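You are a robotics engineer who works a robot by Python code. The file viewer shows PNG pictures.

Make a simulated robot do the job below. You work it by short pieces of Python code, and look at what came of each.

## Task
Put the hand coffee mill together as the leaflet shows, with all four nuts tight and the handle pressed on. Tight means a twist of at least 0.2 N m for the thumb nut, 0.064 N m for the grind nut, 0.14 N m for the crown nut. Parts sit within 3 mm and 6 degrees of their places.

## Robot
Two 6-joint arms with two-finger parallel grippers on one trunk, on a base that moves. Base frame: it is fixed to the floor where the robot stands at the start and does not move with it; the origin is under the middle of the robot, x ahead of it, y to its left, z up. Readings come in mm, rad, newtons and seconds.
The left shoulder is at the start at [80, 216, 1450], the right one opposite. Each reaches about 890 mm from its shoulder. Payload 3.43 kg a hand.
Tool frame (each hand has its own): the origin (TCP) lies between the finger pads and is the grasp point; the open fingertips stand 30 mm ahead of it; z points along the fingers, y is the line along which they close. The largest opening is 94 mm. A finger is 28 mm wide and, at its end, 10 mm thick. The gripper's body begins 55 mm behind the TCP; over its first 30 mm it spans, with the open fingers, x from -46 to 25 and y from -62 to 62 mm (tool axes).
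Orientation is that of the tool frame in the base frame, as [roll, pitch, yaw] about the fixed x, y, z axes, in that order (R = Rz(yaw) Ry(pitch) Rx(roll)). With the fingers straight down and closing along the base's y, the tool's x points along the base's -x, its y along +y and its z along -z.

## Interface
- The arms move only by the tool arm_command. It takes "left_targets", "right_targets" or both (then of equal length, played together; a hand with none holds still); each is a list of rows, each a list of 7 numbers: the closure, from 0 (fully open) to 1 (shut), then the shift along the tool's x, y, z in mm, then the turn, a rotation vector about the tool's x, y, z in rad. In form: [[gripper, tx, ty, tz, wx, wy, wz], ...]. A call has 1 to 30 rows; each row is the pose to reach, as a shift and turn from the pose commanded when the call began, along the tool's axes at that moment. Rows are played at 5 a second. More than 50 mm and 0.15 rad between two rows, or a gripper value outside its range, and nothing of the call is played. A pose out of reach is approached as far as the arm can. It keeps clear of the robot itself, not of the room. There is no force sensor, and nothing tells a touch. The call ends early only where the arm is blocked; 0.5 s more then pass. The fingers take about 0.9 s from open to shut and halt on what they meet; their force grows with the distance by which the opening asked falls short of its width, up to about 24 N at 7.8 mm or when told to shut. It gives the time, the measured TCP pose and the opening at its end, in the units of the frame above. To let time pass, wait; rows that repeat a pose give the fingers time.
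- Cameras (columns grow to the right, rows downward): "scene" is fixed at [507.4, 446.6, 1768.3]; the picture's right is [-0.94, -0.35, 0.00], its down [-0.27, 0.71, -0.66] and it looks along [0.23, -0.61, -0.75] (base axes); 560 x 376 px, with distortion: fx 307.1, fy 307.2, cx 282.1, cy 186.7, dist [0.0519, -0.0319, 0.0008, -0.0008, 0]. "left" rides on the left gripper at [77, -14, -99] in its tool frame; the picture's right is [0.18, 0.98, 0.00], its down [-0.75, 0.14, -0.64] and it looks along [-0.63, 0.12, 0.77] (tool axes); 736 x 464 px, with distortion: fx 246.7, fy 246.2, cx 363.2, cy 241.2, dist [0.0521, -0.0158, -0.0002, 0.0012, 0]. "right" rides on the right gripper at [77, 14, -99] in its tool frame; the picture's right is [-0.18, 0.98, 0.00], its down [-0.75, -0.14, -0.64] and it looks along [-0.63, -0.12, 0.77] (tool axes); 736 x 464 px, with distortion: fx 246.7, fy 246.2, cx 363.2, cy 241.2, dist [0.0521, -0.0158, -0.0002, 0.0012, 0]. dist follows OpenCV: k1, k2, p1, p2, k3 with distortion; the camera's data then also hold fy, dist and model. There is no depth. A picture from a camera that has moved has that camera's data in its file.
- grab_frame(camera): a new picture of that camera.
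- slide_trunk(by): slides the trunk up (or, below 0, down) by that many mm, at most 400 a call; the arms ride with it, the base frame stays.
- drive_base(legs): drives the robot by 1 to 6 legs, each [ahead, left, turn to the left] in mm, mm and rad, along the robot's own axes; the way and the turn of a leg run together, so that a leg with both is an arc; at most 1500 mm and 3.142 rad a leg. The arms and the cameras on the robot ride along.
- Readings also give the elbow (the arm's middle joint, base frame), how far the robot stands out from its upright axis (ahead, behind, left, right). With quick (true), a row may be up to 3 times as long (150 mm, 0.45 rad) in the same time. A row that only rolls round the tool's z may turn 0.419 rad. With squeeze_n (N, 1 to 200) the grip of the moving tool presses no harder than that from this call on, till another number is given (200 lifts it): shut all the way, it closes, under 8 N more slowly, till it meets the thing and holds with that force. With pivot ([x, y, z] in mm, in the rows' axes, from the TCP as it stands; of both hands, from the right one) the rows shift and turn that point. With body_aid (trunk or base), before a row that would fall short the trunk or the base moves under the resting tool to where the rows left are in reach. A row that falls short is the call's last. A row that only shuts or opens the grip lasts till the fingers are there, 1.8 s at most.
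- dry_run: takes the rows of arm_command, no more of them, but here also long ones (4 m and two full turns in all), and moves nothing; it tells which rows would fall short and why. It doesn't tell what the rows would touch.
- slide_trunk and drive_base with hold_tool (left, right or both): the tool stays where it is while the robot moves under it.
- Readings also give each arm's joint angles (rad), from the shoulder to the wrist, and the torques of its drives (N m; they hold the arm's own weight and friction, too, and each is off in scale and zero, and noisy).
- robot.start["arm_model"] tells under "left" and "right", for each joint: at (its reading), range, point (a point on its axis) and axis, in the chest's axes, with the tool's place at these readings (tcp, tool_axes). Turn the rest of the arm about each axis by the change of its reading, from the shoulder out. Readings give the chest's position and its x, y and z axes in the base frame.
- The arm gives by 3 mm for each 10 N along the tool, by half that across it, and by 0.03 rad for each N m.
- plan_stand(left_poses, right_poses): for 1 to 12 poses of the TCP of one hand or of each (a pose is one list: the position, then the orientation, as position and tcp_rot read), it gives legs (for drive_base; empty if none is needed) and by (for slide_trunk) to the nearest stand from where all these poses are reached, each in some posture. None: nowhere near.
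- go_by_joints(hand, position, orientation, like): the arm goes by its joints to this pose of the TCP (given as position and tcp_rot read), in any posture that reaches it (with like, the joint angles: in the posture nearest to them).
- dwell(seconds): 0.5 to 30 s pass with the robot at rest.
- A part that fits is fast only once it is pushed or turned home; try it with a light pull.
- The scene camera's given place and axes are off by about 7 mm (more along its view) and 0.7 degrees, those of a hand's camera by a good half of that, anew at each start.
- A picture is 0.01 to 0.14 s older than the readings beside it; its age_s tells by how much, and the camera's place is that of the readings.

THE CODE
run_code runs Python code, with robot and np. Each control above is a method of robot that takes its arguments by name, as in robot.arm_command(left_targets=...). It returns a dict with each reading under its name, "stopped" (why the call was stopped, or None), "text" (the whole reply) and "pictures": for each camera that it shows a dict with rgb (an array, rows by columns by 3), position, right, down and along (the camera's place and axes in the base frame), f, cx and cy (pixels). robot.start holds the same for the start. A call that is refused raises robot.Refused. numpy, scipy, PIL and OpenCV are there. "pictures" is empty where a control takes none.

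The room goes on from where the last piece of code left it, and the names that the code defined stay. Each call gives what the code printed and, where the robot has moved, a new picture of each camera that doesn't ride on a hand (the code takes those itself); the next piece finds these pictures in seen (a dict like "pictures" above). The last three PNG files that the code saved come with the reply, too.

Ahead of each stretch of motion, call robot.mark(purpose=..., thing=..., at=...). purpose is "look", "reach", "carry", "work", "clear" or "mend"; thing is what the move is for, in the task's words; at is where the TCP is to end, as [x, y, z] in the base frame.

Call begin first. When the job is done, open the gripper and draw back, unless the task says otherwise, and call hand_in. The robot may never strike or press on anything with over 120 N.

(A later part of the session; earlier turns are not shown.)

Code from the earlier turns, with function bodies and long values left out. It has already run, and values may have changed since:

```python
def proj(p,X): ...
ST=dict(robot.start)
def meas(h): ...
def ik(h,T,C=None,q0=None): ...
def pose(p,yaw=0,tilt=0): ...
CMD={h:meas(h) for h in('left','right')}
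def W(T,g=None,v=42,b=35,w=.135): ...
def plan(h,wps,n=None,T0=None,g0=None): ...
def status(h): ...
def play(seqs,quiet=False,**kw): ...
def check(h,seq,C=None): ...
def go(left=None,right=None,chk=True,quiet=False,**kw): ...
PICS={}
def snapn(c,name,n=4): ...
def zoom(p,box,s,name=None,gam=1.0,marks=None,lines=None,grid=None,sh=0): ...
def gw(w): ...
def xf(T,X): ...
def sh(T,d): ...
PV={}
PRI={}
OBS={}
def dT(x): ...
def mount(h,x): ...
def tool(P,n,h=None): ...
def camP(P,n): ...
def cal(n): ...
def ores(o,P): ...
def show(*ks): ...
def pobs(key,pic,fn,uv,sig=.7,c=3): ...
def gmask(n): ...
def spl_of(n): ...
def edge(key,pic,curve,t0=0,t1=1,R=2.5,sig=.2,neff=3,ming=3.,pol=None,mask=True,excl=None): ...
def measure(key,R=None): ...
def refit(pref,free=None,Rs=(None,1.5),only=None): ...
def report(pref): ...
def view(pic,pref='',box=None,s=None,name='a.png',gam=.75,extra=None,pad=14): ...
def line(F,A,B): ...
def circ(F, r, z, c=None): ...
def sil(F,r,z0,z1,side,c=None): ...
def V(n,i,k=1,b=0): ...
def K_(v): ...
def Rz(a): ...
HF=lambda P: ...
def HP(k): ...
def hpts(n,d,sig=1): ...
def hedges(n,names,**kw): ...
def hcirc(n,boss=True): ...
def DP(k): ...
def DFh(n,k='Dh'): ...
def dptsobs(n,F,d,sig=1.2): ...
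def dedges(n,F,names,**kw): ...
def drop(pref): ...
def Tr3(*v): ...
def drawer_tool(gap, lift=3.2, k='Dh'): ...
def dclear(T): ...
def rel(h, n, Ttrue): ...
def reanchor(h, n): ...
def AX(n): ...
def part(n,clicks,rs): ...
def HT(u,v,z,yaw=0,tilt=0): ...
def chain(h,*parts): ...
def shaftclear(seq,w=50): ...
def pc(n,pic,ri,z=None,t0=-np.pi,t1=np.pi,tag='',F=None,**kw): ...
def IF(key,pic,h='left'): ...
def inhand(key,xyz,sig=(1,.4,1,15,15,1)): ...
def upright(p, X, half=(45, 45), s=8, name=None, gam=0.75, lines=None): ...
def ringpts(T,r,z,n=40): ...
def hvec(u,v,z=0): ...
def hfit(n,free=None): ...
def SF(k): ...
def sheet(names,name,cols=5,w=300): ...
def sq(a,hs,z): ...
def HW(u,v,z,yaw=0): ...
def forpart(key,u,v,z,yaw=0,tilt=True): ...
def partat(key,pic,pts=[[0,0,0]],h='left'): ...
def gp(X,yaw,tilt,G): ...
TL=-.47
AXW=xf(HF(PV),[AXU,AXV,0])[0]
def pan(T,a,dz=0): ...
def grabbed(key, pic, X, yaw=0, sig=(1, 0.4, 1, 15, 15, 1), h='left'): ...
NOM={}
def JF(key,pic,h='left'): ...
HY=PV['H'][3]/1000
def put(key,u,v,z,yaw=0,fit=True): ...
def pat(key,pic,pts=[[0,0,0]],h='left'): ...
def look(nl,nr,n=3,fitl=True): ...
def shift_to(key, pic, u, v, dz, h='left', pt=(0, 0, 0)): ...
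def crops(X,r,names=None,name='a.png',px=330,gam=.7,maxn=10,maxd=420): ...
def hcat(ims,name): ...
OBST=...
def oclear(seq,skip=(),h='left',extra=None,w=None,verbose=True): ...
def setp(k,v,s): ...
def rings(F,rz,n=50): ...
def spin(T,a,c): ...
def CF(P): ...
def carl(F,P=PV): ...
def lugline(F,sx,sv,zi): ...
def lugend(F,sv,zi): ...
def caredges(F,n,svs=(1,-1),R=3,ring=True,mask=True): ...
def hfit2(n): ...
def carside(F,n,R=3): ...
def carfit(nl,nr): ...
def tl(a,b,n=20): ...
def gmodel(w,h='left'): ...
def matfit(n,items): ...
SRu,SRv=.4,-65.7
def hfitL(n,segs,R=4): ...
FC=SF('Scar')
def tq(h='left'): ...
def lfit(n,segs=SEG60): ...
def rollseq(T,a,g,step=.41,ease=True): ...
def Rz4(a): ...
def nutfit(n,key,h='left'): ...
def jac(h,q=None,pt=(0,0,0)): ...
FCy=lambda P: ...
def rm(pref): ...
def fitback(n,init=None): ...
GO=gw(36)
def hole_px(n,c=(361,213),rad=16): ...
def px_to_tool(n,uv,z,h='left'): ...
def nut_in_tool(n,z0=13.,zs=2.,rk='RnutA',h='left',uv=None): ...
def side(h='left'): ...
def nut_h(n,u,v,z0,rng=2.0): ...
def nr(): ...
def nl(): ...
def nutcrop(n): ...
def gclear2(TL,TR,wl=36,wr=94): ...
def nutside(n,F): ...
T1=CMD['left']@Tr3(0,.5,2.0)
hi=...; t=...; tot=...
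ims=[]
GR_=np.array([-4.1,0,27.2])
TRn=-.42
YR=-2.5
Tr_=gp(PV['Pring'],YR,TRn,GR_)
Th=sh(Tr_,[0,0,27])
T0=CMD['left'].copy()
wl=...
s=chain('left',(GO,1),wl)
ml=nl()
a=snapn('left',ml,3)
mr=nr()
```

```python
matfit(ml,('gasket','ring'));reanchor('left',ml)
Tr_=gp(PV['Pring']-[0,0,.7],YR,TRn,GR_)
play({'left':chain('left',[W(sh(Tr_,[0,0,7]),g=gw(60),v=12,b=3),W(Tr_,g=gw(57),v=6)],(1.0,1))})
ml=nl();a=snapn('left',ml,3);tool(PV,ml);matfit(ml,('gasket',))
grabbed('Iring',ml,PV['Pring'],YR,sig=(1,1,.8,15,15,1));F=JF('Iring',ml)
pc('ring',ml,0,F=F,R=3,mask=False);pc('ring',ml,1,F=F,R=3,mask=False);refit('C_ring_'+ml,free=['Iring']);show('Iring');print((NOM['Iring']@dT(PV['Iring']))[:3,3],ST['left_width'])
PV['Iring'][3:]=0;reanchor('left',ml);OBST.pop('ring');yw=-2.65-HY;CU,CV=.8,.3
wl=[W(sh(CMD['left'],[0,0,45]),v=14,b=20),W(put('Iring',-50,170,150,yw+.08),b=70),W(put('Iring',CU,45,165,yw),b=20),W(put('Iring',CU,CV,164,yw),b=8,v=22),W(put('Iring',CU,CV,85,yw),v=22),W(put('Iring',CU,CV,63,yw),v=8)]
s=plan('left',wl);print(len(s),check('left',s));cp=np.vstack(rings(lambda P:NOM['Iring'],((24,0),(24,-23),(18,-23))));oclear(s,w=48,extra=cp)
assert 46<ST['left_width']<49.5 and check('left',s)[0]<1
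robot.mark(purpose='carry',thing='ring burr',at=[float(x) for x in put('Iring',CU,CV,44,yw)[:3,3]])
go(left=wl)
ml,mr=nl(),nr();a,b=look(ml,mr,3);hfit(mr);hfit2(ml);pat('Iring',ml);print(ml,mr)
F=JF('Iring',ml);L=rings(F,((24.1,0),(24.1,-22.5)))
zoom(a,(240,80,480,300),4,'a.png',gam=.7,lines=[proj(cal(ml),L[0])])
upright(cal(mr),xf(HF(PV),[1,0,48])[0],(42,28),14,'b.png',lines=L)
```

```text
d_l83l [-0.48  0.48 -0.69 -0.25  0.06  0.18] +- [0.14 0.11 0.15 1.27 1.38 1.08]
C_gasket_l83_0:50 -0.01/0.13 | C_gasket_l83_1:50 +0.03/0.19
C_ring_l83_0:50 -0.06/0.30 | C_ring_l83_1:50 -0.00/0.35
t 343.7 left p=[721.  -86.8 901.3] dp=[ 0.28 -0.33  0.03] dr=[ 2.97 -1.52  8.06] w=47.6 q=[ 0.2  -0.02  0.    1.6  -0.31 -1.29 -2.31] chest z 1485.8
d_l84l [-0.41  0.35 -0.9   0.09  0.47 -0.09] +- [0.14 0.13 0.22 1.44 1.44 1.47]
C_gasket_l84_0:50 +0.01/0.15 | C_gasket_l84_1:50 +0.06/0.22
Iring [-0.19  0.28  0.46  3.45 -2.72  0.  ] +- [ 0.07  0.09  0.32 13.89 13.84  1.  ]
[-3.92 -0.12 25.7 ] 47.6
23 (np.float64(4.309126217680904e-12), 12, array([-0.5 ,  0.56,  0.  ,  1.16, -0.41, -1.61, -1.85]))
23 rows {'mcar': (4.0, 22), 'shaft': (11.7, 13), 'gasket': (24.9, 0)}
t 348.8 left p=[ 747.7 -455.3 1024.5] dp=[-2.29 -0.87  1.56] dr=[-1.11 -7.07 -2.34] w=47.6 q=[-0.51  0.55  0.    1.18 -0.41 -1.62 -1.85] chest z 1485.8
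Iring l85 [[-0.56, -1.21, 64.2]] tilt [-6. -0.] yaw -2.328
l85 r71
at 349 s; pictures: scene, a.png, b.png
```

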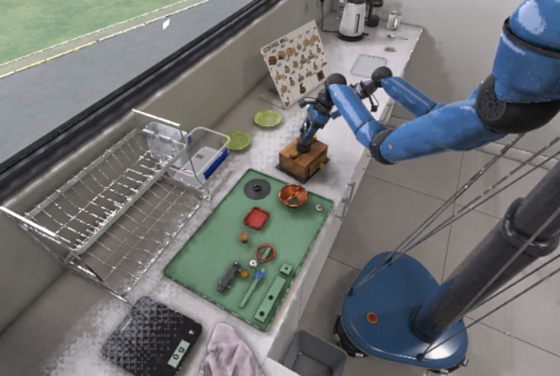

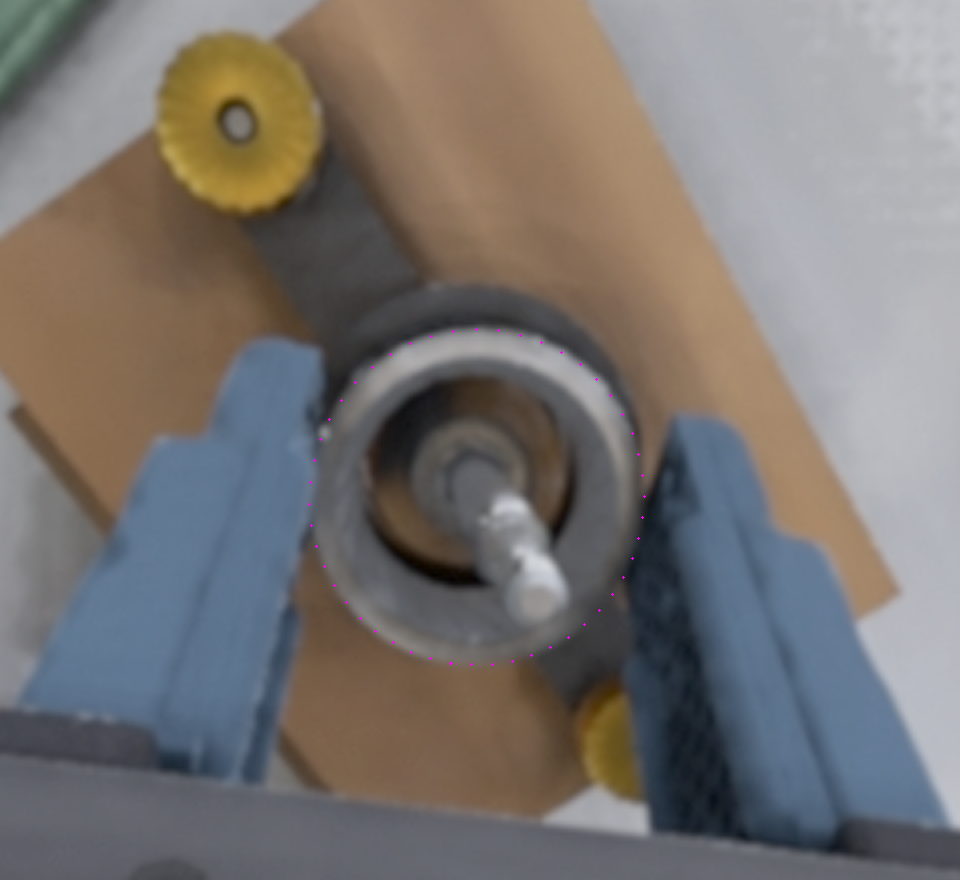

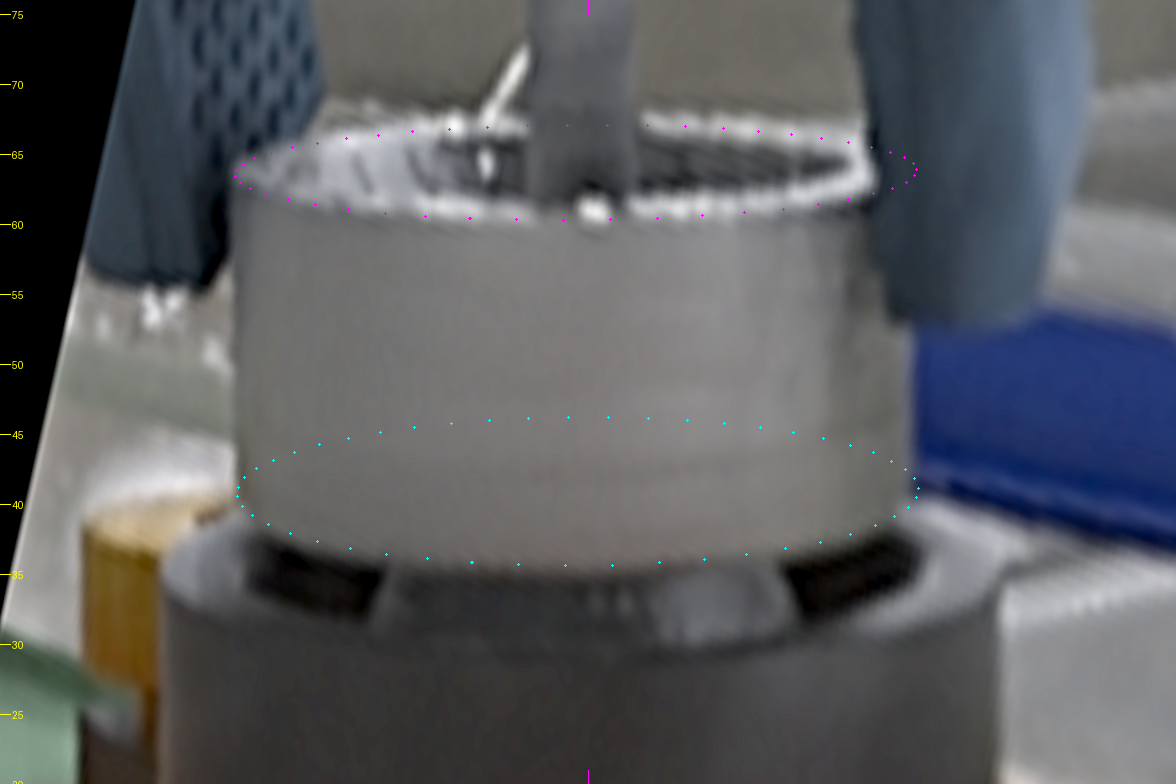

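```python
def Crim(n,R=3):
    C=camP(PV,n)
    edge(f'Cm_{n}_o',n,circ(FC,V('Cs',0),K_(0)),-np.pi,np.pi,R=R,neff=5)
    o=OBS[f'Cm_{n}_o'];print(len(o['uv']))
def ringfit(ml,mr):
    F=JF('Iring',ml);pc('ring',ml,0,F=F,R=2.5,mask=False);pc('ring',ml,1,F=F,R=2.5,mask=False)
    edge(f'Rs_{mr}_t',mr,circ(F,V('Rring',0),K_(0)),-1.2,.9,R=2.5,mask=False)
    edge(f'Rs_{mr}_s1',mr,sil(F,V('Rring',0),K_(-13),K_(-21),1),R=2.5,mask=False);edge(f'Rs_{mr}_s2',mr,sil(F,V('Rring',0),K_(-8),K_(-21),-1),R=2.5,mask=False)
    edge(f'Cm_{mr}_s1',mr,sil(FC,V('Cs',0),K_(-2),K_(-10),1),R=2.5,mask=False);edge(f'Cm_{mr}_s2',mr,sil(FC,V('Cs',0),K_(-2),K_(-20),-1),R=2.5,mask=False)
    edge(f'Cm_{ml}_o',ml,circ(FC,V('Cs',0),K_(0)),-1.2,1.6,R=2.5,neff=5,mask=False)
    setp('NL',[.5,65.6,26.2],[.3,.3,.3]) if 'NL' not in PV else None
    edge(f'Cm_{ml}_n',ml,circ(SF('NL'),V('RnutA',0),K_(0)),1.4,4.9,R=2.5,mask=False);edge(f'Cm_{ml}_nh',ml,circ(SF('NL'),V('RnutA',1),K_(0)),-np.pi,np.pi,R=2,mask=False)
    refit(('C_ring_'+ml,'Rs_'+mr,'Cm_'+mr,'Cm_'+ml),free=['Iring','d_'+ml+'l','d_'+mr+'r','NL'],only=lambda k:ml in k or mr in k)
    show('Iring','NL');report('C_ring_'+ml);report('Rs_'+mr);report('Cm_'+mr);report('Cm_'+ml);return pat('Iring',ml,[[0,0,0],[0,0,-22.5]])
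ringfit(ml,mr);view(ml,'C',name='a.png')
```

```text
Iring [-0.29  0.11  0.56 -7.02  7.65 -0.  ] +- [ 0.06  0.07  0.25  4.76 10.83  1.  ]
NL [ 0.18 65.34 26.09] +- [0.1  0.12 0.28]
C_ring_l85_0:46 -0.10/0.47 | C_ring_l85_1:38 +0.07/0.62
Rs_r71_t:50 -0.03/0.62 | Rs_r71_s1:6 -0.16/0.06 | Rs_r71_s2:12 +0.16/0.32
Cm_r71_s1:6 +0.34/0.13 | Cm_r71_s2:17 -0.26/0.13
Cm_l85_o:36 -0.11/0.60 | Cm_l85_n:50 +0.18/0.27 | Cm_l85_nh:21 -0.29/0.34
Iring l85 [[-0.58, -1.07, 64.34], [-0.44, -0.82, 41.84]] tilt [ -6. -11.] yaw -2.328
at 349 s; pictures: a.png
```

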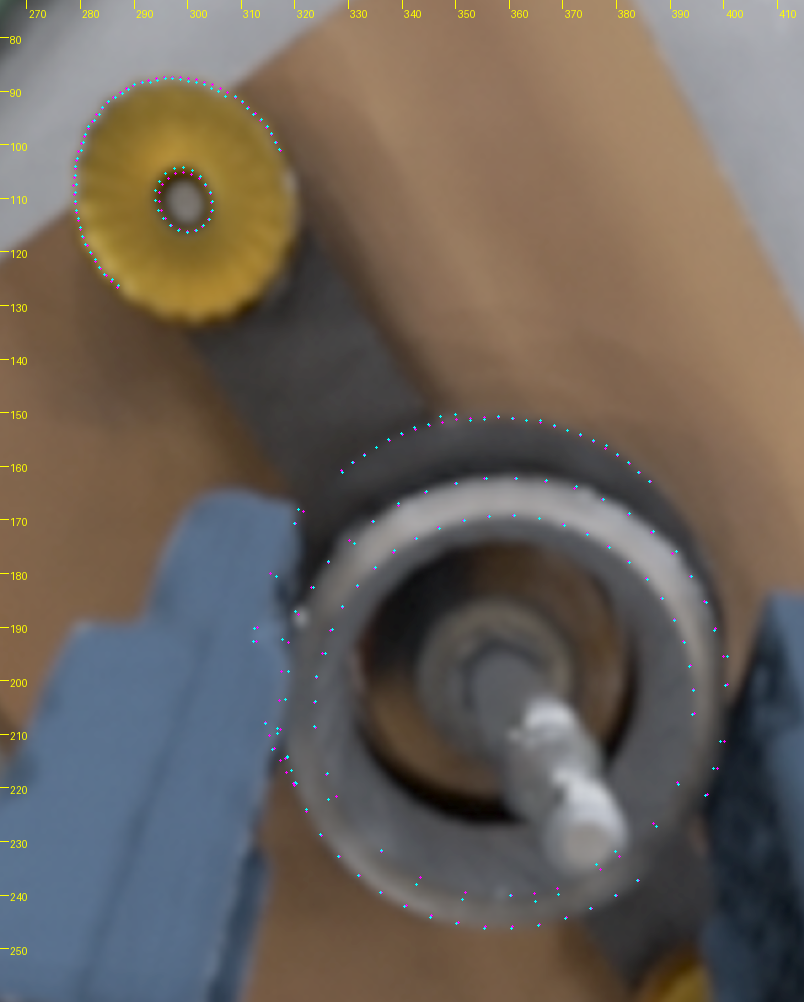

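```python
reanchor('left',ml)
T1=shift_to('Iring',ml,.6,.3,-3.3,pt=(0,0,-22.5))
go(left=[W(T1,v=2)])
ml,mr=nl(),nr();a,b=look(ml,mr,3);hfit(mr);hfit2(ml);X=ringfit(ml,mr)
upright(cal(mr),xf(HF(PV),[1,0,45])[0],(42,22),14,'b.png')
```

```text
t 349.4 left p=[ 748.7 -452.8 1021.4] dp=[-0.72  1.9   0.55] dr=[ 0.21 -1.27  2.28] w=47.6 q=[-0.5   0.56  0.    1.16 -0.41 -1.61 -1.85] chest z 1485.8
Iring [-0.27  0.11  0.56 -5.33 11.48 -0.  ] +- [ 0.06  0.07  0.26  4.63 10.91  1.  ]
NL [ 0.25 65.34 26.14] +- [0.1  0.12 0.28]
C_ring_l86_0:45 -0.02/0.46 | C_ring_l86_1:37 +0.03/0.50
Rs_r72_t:50 -0.01/0.45 | Rs_r72_s1:6 -0.22/0.09 | Rs_r72_s2:12 +0.19/0.11
Cm_r72_s1:6 +0.30/0.14 | Cm_r72_s2:17 -0.25/0.11
Cm_l86_o:33 -0.02/0.45 | Cm_l86_n:50 +0.06/0.31 | Cm_l86_nh:22 -0.35/0.38
Iring l86 [[1.14, 0.4, 61.64], [1.36, 0.69, 39.14]] tilt [-10. -13.] yaw -2.328
at 349 s; pictures: scene, b.png
```

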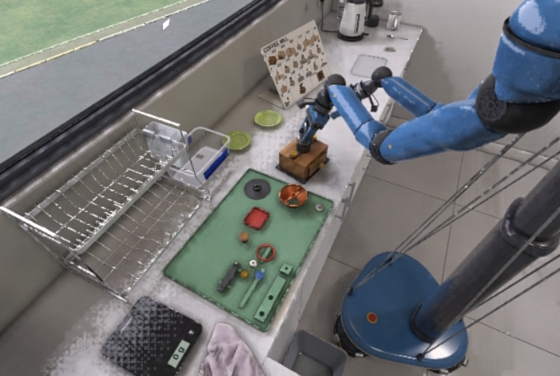

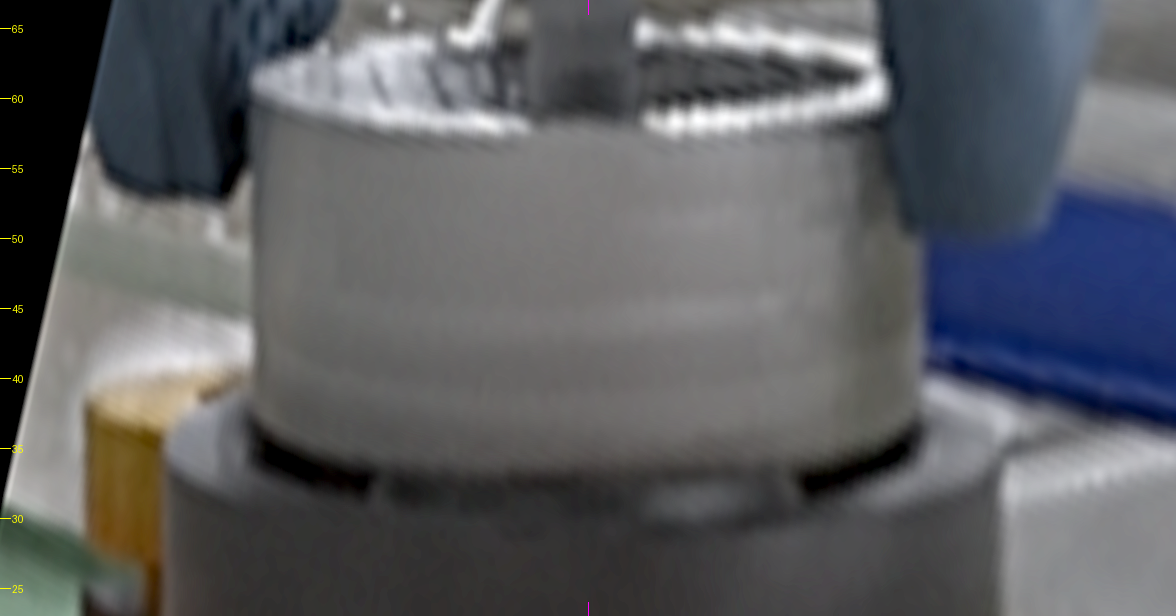

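```python
reanchor('left',ml)
T1=shift_to('Iring',ml,.95,.55,-7,pt=(0,0,-22.5))
go(left=[W(T1,v=2.3)]);lag=meas('left')[2,3]-CMD['left'][2,3];print(lag,tq())
if lag<2.6: go(left=[W(sh(T1,[0,0,-7.5]),v=3)]);print(tq())
ml,mr=nl(),nr();a,b=look(ml,mr,3);hfit(mr);hfit2(ml);pat('Iring',ml)
upright(cal(mr),xf(HF(PV),[1,0,42])[0],(42,22),14,'b.png',lines=rings(JF('Iring',ml),((24.1,0),)))
```

```text
t 350.7 left p=[ 748.7 -455.7 1012.5] dp=[-1.06 -1.12 -1.94] dr=[ 0.05 -1.41  0.28] w=47.6 q=[-0.5   0.55  0.    1.15 -0.41 -1.59 -1.84] chest z 1485.8
-1.9448753867303594 [ 1.88 17.91 -0.22  9.4  -0.41  0.21 -0.02]
t 352.0 left p=[ 749.1 -455.2 1006.4] dp=[-0.66 -0.62 -0.54] dr=[ 0.05 -1.41  0.28] w=47.6 q=[-0.5   0.56  0.    1.12 -0.41 -1.56 -1.83] chest z 1485.8
[ 2.01 17.9  -0.34  9.01 -0.31  0.36 -0.17]
Iring l87 [[0.93, -0.12, 46.44]] tilt [-11. -13.] yaw -2.329
at 352 s; pictures: scene, b.png
```

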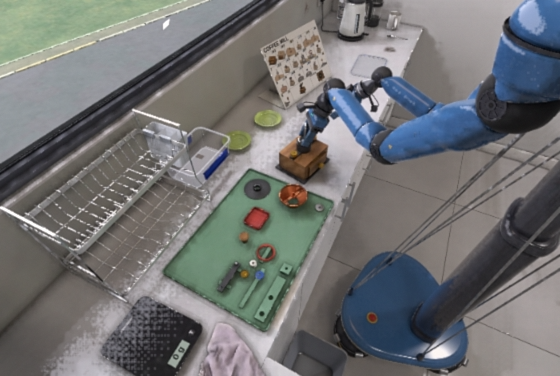

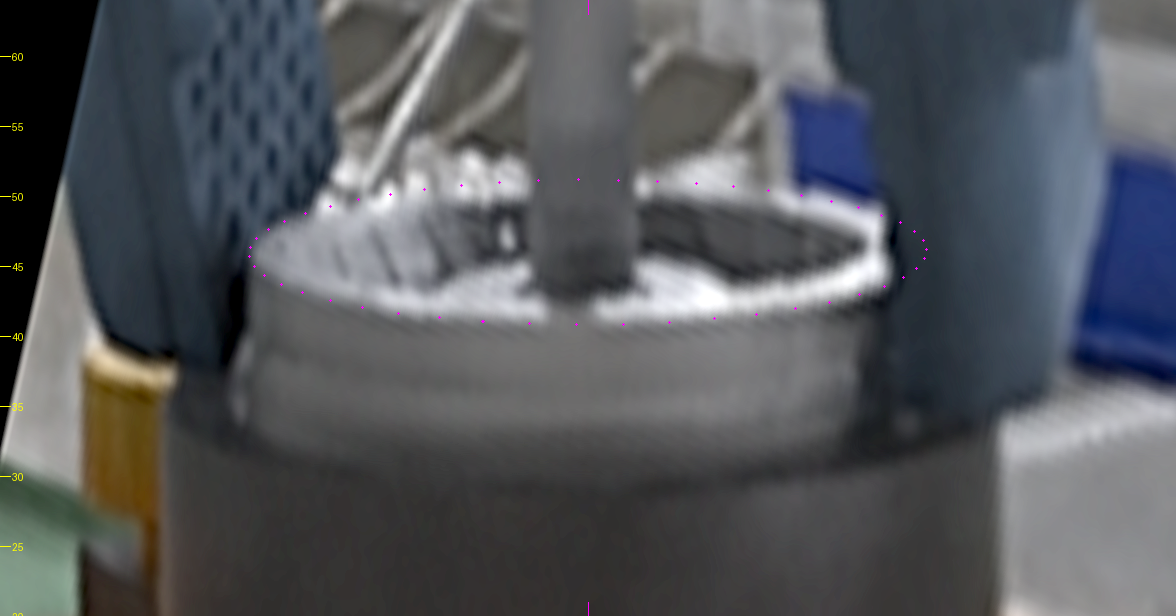

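```python
GG=np.array([-8.6,0,27.6]);YG=-2.3
Tg=gp(PV['Pgasket'],YG,TL,GG);Th=sh(Tg,[0,0,30])
reanchor('left',ml);T0=CMD['left'].copy();Tb=T0@Tr3(0,0,-80)
OBST['mring']=(AXW[0],AXW[1],24,934.9+43)
wl=[W(Tb,v=25,b=20),W(pose([690,-350,1040],-2.55,-.45),g=gw(66),b=60),W(sh(Th,[0,-25,30]),g=gw(73),b=30),W(Th,g=gw(73),v=18)]
s=chain('left',(gw(60),2),wl);print(check('left',s));oclear(s);oclear([(Tg,gw(72))])
robot.mark(purpose='reach',thing='red gasket',at=[float(x) for x in Tg[:3,3]])
assert check('left',s)[0]<1 and oclear(s[4:],verbose=False)>3
play({'left':s})
ml=nl();a=snapn('left',ml,3);tool(PV,ml);mr=nr();snapn('right',mr,4);tool(PV,mr);hfit(mr);print(ml,mr,PV['d_'+mr+'r'])
zoom(a,(0,0,736,464),1.6,'a.png',gam=.7,lines=[proj(cal(ml),l) for l in rings(AX('Pgasket'),((30.2,0),(24.4,0)))])
upright(cal(mr),xf(HF(PV),[1,0,42])[0],(42,22),14,'b.png',lines=rings(SF('Scar'),((24.1,6.3),)))
```

```text
(np.float64(7.282820118444592e-13), 14, array([ 0.37,  0.01,  0.  ,  1.61, -0.34, -1.3 , -2.3 ]))
20 rows {'mcar': (2.8, 0), 'shaft': (4.2, 1), 'mring': (5.7, 0)}
1 rows {'gasket': (5.9, 0), 'handle': (24.0, 0)}
t 356.9 left p=[731.1  -6.7 920.2] dp=[-4.43  0.92 -0.93] dr=[-5.61  5.73 -1.33] w=72.6 q=[ 0.38  0.01  0.    1.62 -0.34 -1.31 -2.31] chest z 1485.8
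l88 r74 [-0.48  0.   -0.13  0.18 -0.1   0.44]
at 357 s; pictures: scene, a.png, b.png
```

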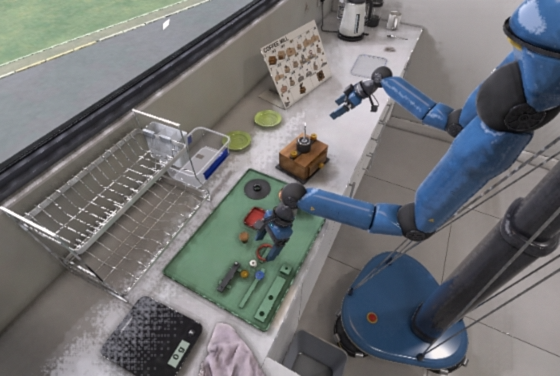

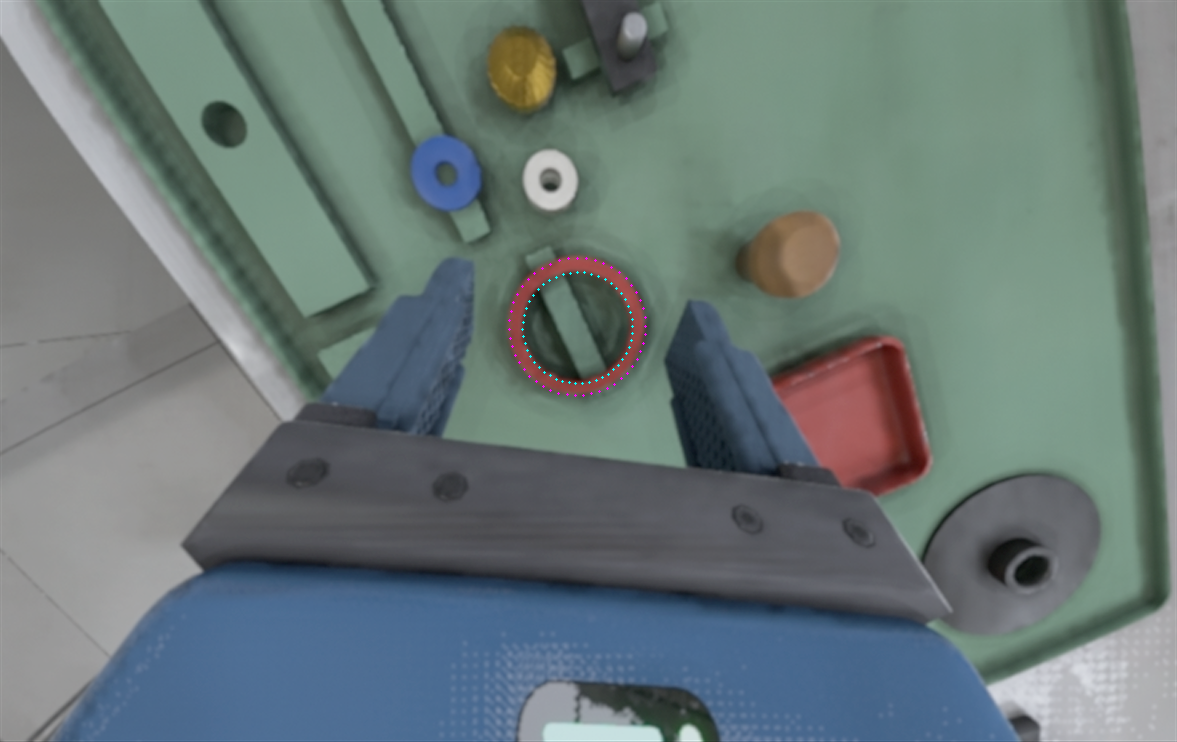

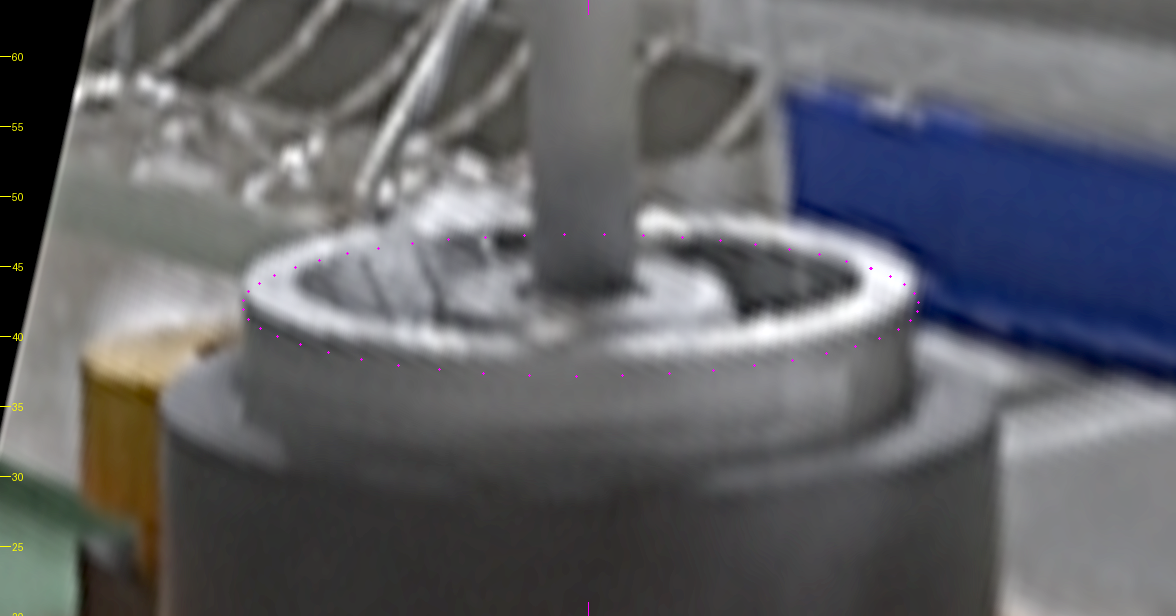

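```python
matfit(ml,('gasket','white','blue'));reanchor('left',ml)
Tg=gp(PV['Pgasket']-[0,0,.5],YG,TL,GG)
play({'left':chain('left',[W(sh(Tg,[0,0,7]),g=gw(72),v=12,b=3),W(Tg,g=gw(69),v=6)],(1.0,1))})
ml=nl();a=snapn('left',ml,3);tool(PV,ml);matfit(ml,('white','blue'))
grabbed('Igas',ml,PV['Pgasket'],YG,sig=(1,1,.8,15,15,1));F=JF('Igas',ml)
pc('gasket',ml,0,F=F,R=3,mask=False);pc('gasket',ml,1,F=F,R=3,mask=False);refit('C_gasket_'+ml,free=['Igas']);show('Igas');print((NOM['Igas']@dT(PV['Igas']))[:3,3],ST['left_width'])
view(ml,'C_gasket',name='c.png',s=4)
PV['Igas'][3:]=0;reanchor('left',ml);OBST.pop('gasket');OBST['mring']=(AXW[0],AXW[1],24,934.9+44)
wl=[W(sh(CMD['left'],[0,0,45]),v=14,b=20),W(put('Igas',-50,190,135,yw+.12),b=70),W(put('Igas',CU,55,150,yw),b=20),W(put('Igas',CU,CV,149,yw),b=8,v=22),W(put('Igas',CU+.5,CV+.5,72,yw),v=22),W(put('Igas',CU+.5,CV+.5,52.5,yw),v=8)]
s=plan('left',wl);print(len(s),check('left',s));cp=np.vstack(rings(lambda P:NOM['Igas'],((30,-4),(24.4,-4))));oclear(s,w=60,extra=cp)
assert 56<ST['left_width']<61.5 and check('left',s)[0]<1
robot.mark(purpose='carry',thing='red gasket',at=[float(x) for x in put('Igas',CU,CV,40.3,yw)[:3,3]])
go(left=wl)
ml,mr=nl(),nr();a,b=look(ml,mr,3);hfit(mr);hfit2(ml);pat('Igas',ml);print(ml,mr)
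F=JF('Igas',ml);L=rings(F,((30.2,0),(30.2,-4)))
zoom(a,(240,80,480,300),4,'a.png',gam=.7,lines=[proj(cal(ml),L[0])])
upright(cal(mr),xf(HF(PV),[1,0,46])[0],(44,22),14,'b.png',lines=L)
```

```text
d_l88l [-0.19  0.83 -1.24 -0.13  0.24  0.97] +- [0.11 0.1  0.14 1.31 1.42 0.91]
C_gasket_l88_0:50 +0.09/0.18 | C_gasket_l88_1:50 +0.22/0.24
C_white_l88_0:42 -0.07/0.08 | C_white_l88_1:14 +0.23/0.19
C_blue_l88_0:50 -0.05/0.19 | C_blue_l88_1:14 -0.44/0.14
t 359.0 left p=[735.9  -7.8 891.1] dp=[ 0.37 -0.18  0.47] dr=[-2.44  0.27  4.69] w=58.3 q=[ 0.37  0.03  0.    1.5  -0.36 -1.22 -2.26] chest z 1485.8
d_l89l [-1.14  0.51 -0.52 -0.   -0.    1.22] +- [0.09 0.09 0.23 1.43 1.45 1.06]
C_white_l89_0:50 +0.02/0.09 | C_white_l89_1:17 +0.06/0.28
C_blue_l89_0:50 -0.09/0.22 | C_blue_l89_1:17 -0.55/0.24
Igas [-0.05  0.46 -0.17  1.3  -4.26  0.  ] +- [ 0.07  0.11  0.54 12.08 11.44  1.  ]
[-8.29 -0.08 27.06] 58.3
24 (np.float64(4.0684259043924966e-12), 13, array([-0.51,  0.55,  0.  ,  1.14, -0.46, -1.57, -1.83]))
24 rows {'mring': (4.7, 23), 'shaft': (10.4, 23), 'mcar': (11.8, 23), 'white': (17.0, 0)}
t 364.2 left p=[ 751.9 -452.8 1012.3] dp=[-0.55  0.18 -2.98] dr=[ 7.54 -0.58  3.06] w=58.3 q=[-0.51  0.56  0.    1.13 -0.46 -1.57 -1.82] chest z 1485.8
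Igas l90 [[1.7, 1.21, 50.82]] tilt [ 1. -7.] yaw -2.32
l90 r75
at 364 s; pictures: scene, c.png, a.png, b.png
```

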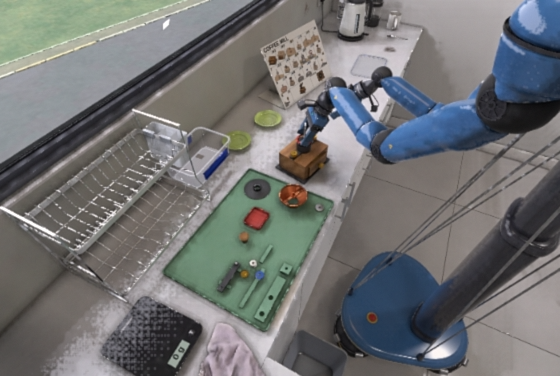

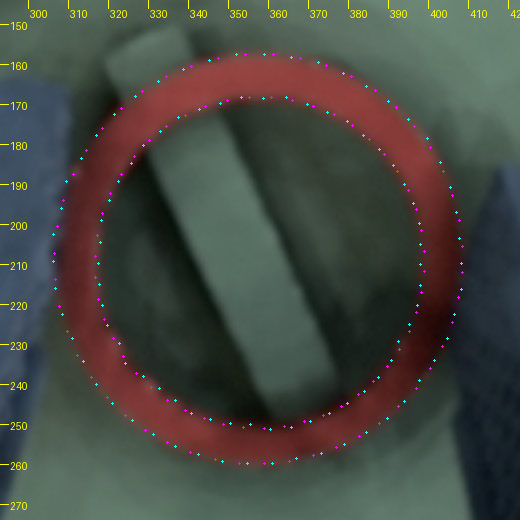

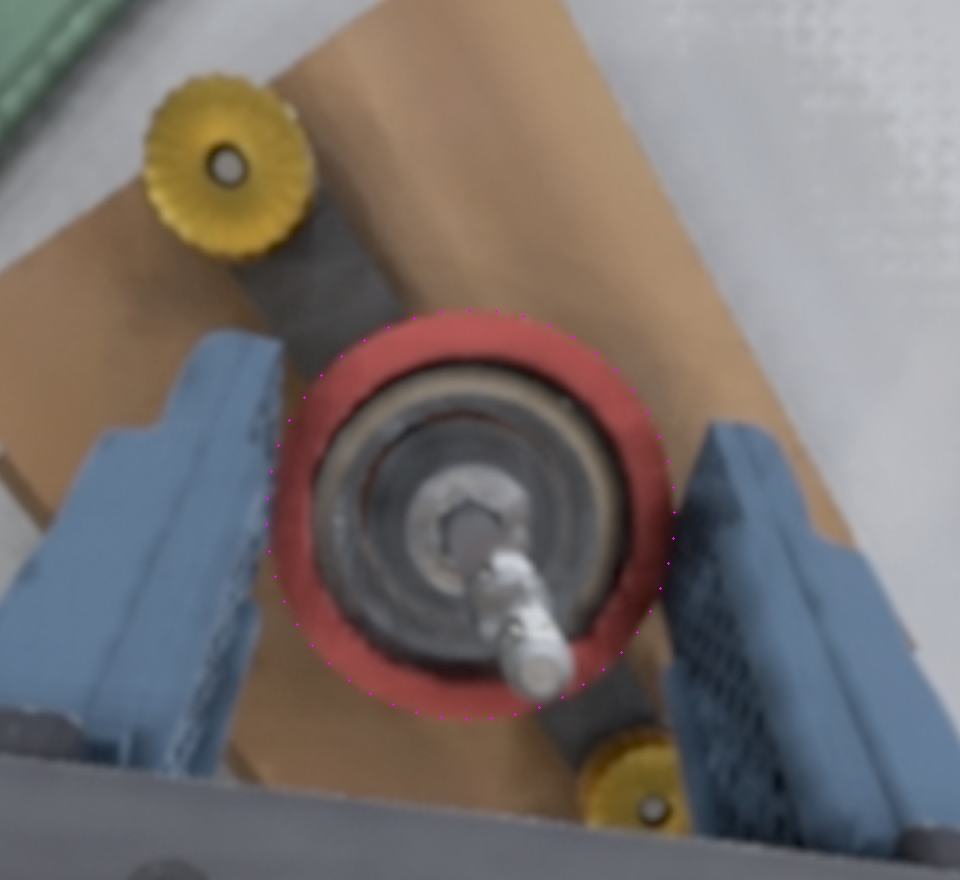

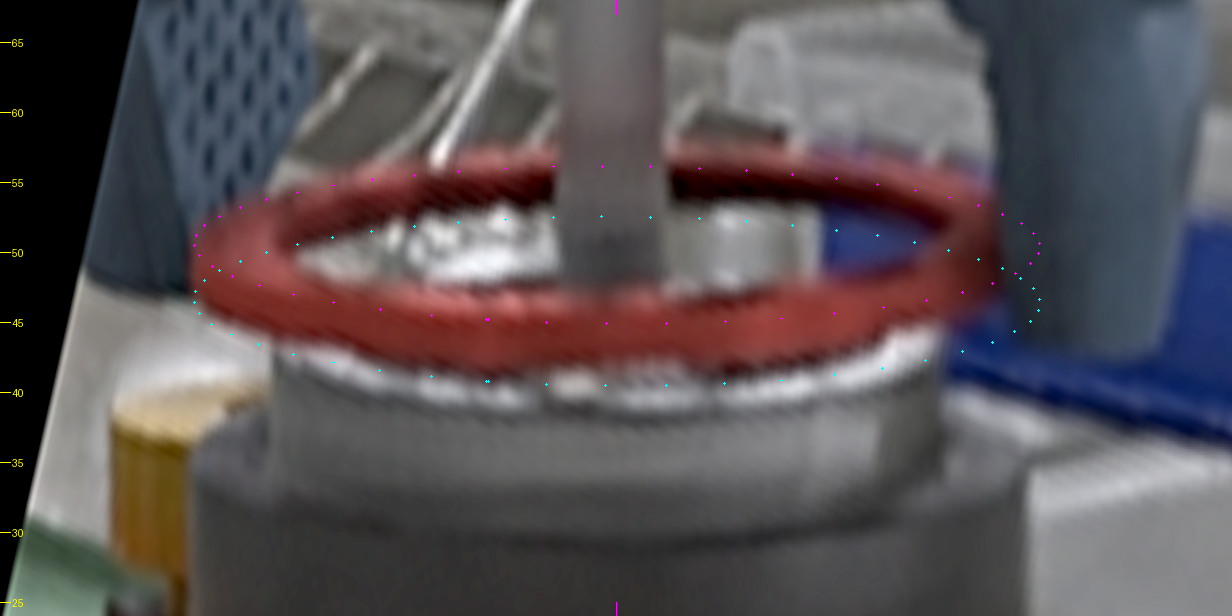

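```python
setp('Sring',[.7,.4,44],[.6,.6,.6]);FRg=SF('Sring')
edge('Rm_r74_t','r74',circ(FRg,V('Rring',0),K_(0)),-1.3,1.3,R=2.5,mask=False)
for n in ('r74',mr):
    for sd in (1,-1): edge(f'Rm_{n}_s{sd}',n,sil(FRg,V('Rring',0),K_(-1),K_(-6),sd),R=2.5,mask=False)
def gasfit(ml,mr):
    F=JF('Igas',ml);pc('gasket',ml,0,F=F,R=2.5,mask=False);pc('gasket',ml,1,F=F,R=2.,mask=False)
    edge(f'Gs_{mr}_b',mr,circ(F,V('Rgasket',0),K_(-4)),-1.2,1.0,R=4,mask=False);edge(f'Gs_{mr}_t',mr,circ(F,V('Rgasket',0),K_(0)),1.9,4.4,R=4,mask=False);edge(f'Gs_{mr}_i',mr,circ(F,V('Rgasket',1),K_(0)),-1.,1.,R=4,mask=False)
    edge(f'Gs_{mr}_s',mr,sil(F,V('Rgasket',0),K_(-.5),K_(-3.5),-1),R=2.5,mask=False)
    edge(f'Rm_{ml}_i',ml,circ(FRg,V('Rring',1),K_(0)),-np.pi,np.pi,R=2,mask=False,neff=5);edge(f'Rm_{ml}_o',ml,circ(FRg,V('Rring',0),K_(0)),-1.5,1.5,R=1.5,mask=False,neff=3)
    edge(f'Cm_{ml}_n',ml,circ(SF('NL'),V('RnutA',0),K_(0)),1.4,4.9,R=2.5,mask=False)
    refit(('C_gasket_'+ml,'Gs_'+mr,'Rm_','Cm_'+ml),free=['Igas','d_'+ml+'l','d_'+mr+'r','Sring'],only=lambda k:ml in k or mr in k or k.startswith('Rm_'))
    show('Igas','Sring');report('C_gasket_'+ml);report('Gs_'+mr);report('Rm_');return pat('Igas',ml,[[0,0,0],[0,0,-4]])
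gasfit(ml,mr);view(ml,'Rm',name='a.png');view(mr,'Gs',name='b.png')
```

```text
Igas [-0.06  0.28  0.15 -5.49 -5.4   0.  ] +- [0.07 0.06 0.21 3.21 3.24 1.  ]
Sring [ 0.55  0.41 44.02] +- [0.07 0.11 0.1 ]
C_gasket_l90_0:46 -0.01/0.35 | C_gasket_l90_1:48 +0.09/0.44
Gs_r75_b:49 -0.08/0.59 | Gs_r75_t:46 -0.09/0.62 | Gs_r75_i:49 +0.26/0.75 | Gs_r75_s:6 -0.13/0.13
Rm_r74_t:50 -0.01/0.37 | Rm_r74_s1:5 -0.33/0.41 | Rm_r74_s-1:6 +0.31/0.41 | Rm_r75_s1:5 -0.23/0.16 | Rm_r75_s-1:6 +0.30/0.23 | Rm_l90_i:43 -0.21/0.31 | Rm_l90_o:46 +0.17/0.43
Igas l90 [[1.68, 1.43, 51.05], [1.65, 1.45, 47.05]] tilt [ 9. -7.] yaw -2.32
at 364 s; pictures: a.png, b.png
```

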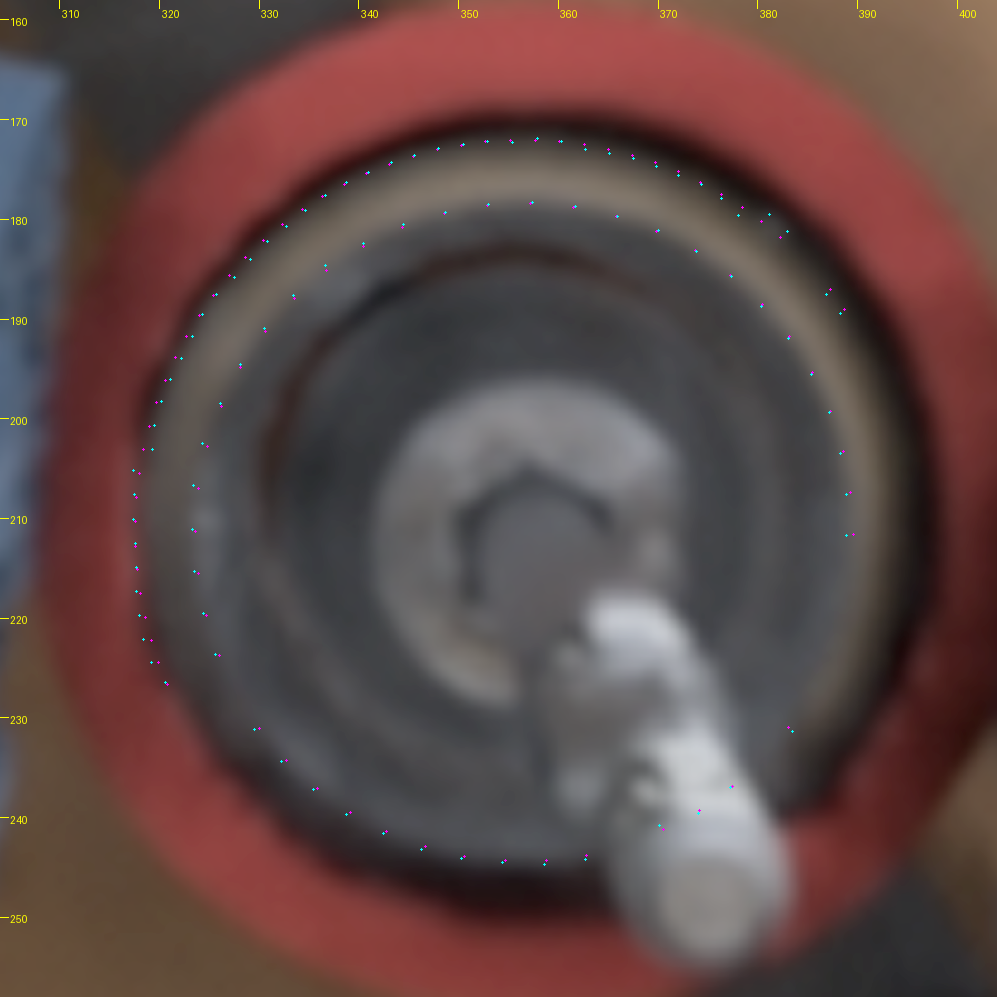

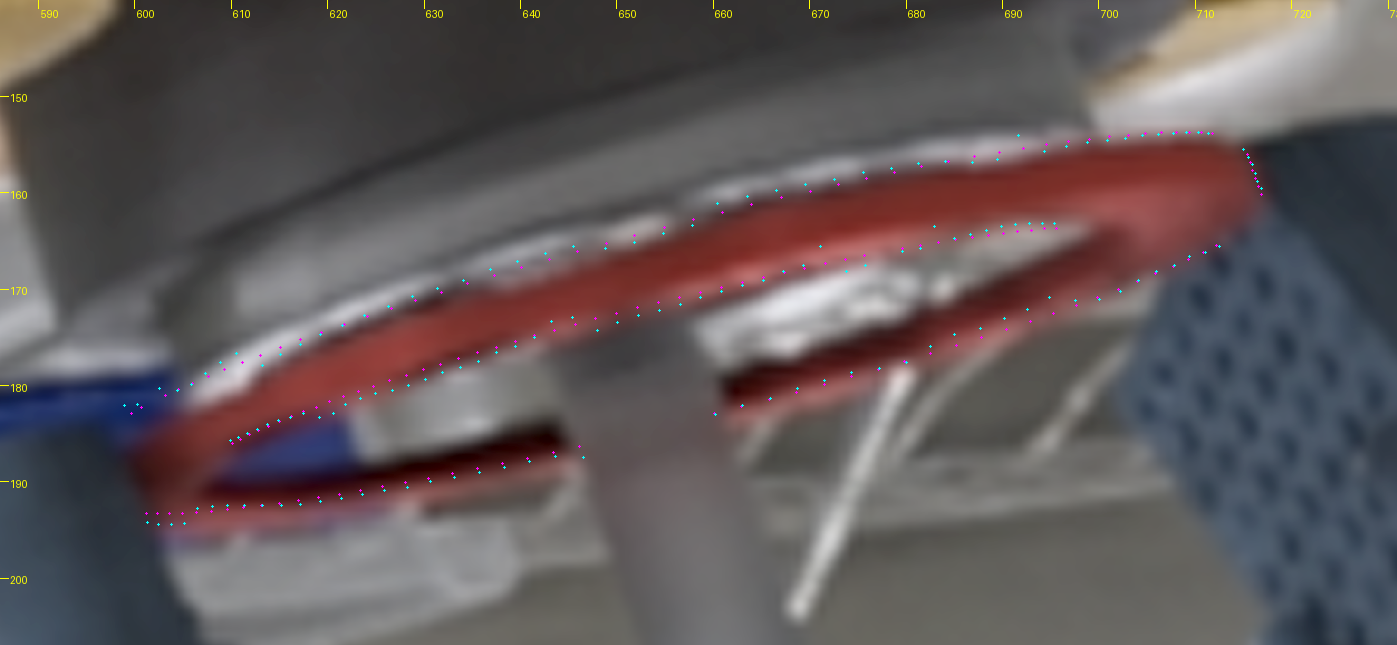

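```python
rm('Gs_');PV['Igas'][2]=1.2;PRI['Igas']=(PV['Igas'].copy()*[1,1,1,0,0,0],np.array([1,1,.3,10,10,1]))
def gasfit(ml,mr):
    F=JF('Igas',ml);pc('gasket',ml,0,F=F,R=2.5,mask=False);pc('gasket',ml,1,F=F,R=2.,mask=False)
    edge(f'Rm_{ml}_i',ml,circ(FRg,V('Rring',1),K_(0)),-np.pi,np.pi,R=2,mask=False,neff=5);edge(f'Rm_{ml}_o',ml,circ(FRg,V('Rring',0),K_(0)),-1.5,1.5,R=1.5,mask=False,neff=3)
    edge(f'Cm_{ml}_n',ml,circ(SF('NL'),V('RnutA',0),K_(0)),1.4,4.9,R=2.5,mask=False)
    refit(('C_gasket_'+ml,'Rm_'+ml,'Cm_'+ml),free=['Igas','d_'+ml+'l'],only=lambda k:ml in k)
    return pat('Igas',ml,[[0,0,0],[0,0,-4]])
gasfit(ml,mr);reanchor('left',ml)
T1=shift_to('Igas',ml,.7,.55,-2,pt=(0,0,-4))
go(left=[W(T1,v=2)])
ml,mr=nl(),nr();a,b=look(ml,mr,3);hfit(mr);hfit2(ml);X=gasfit(ml,mr);show('Sring')
upright(cal(mr),xf(HF(PV),[1,0,45])[0],(42,18),14,'b.png')
```

```text
Igas l90 [[1.87, 1.47, 51.96], [1.83, 1.49, 47.96]] tilt [11. -5.] yaw -2.32
t 364.9 left p=[ 749.5 -454.1 1012.3] dp=[-2.31 -0.61  0.92] dr=[-1.94 -1.26 -1.4 ] w=58.3 q=[-0.52  0.56  0.    1.12 -0.46 -1.57 -1.82] chest z 1485.8
Igas l91 [[0.37, -0.25, 51.22], [0.33, -0.25, 47.22]] tilt [10. -1.] yaw -2.32
Sring [ 0.55  0.41 44.02] +- [0.07 0.11 0.1 ]
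at 365 s; pictures: scene, b.png
```

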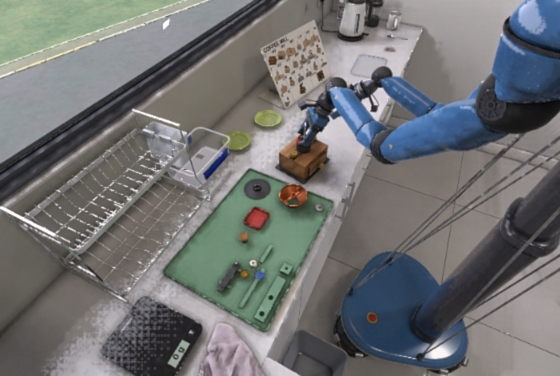

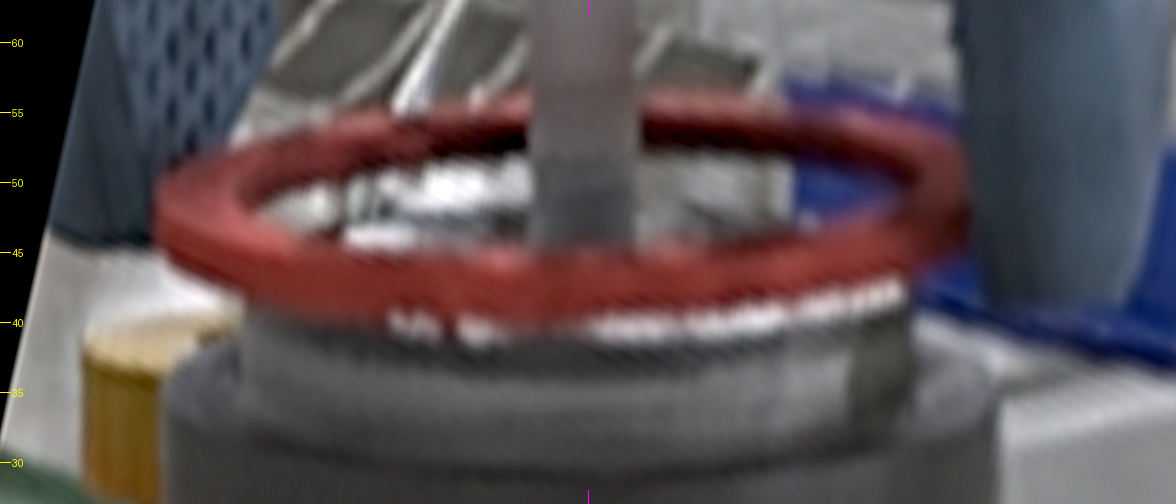

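```python
reanchor('left',ml)
T1=shift_to('Igas',ml,.5,.15,-6,pt=(0,0,-4))
go(left=[W(T1,v=2,b=1),W(sh(T1,[0,0,-5.3]),v=2.5)]);print(tq())
ml,mr=nl(),nr();a,b=look(ml,mr,3);hfit(mr);hfit2(ml);X=gasfit(ml,mr)
upright(cal(mr),xf(HF(PV),[1,0,40])[0],(42,18),14,'b.png');zoom(a,(280,130,440,290),5,'a.png',gam=.7)
```

```text
t 366.5 left p=[ 750.1 -453.9 1005.9] dp=[-1.26 -0.17  4.56] dr=[ 3.96 -2.29 -1.38] w=58.3 q=[-0.52  0.56  0.    1.08 -0.47 -1.54 -1.8 ] chest z 1486.9
[ 1.4  13.2  -0.65  5.73  0.49  0.36  0.05]
Igas l92 [[0.62, -0.1, 43.61], [0.57, -0.06, 39.61]] tilt [12. -9.] yaw -2.322
at 366 s; pictures: scene, b.png, a.png
```

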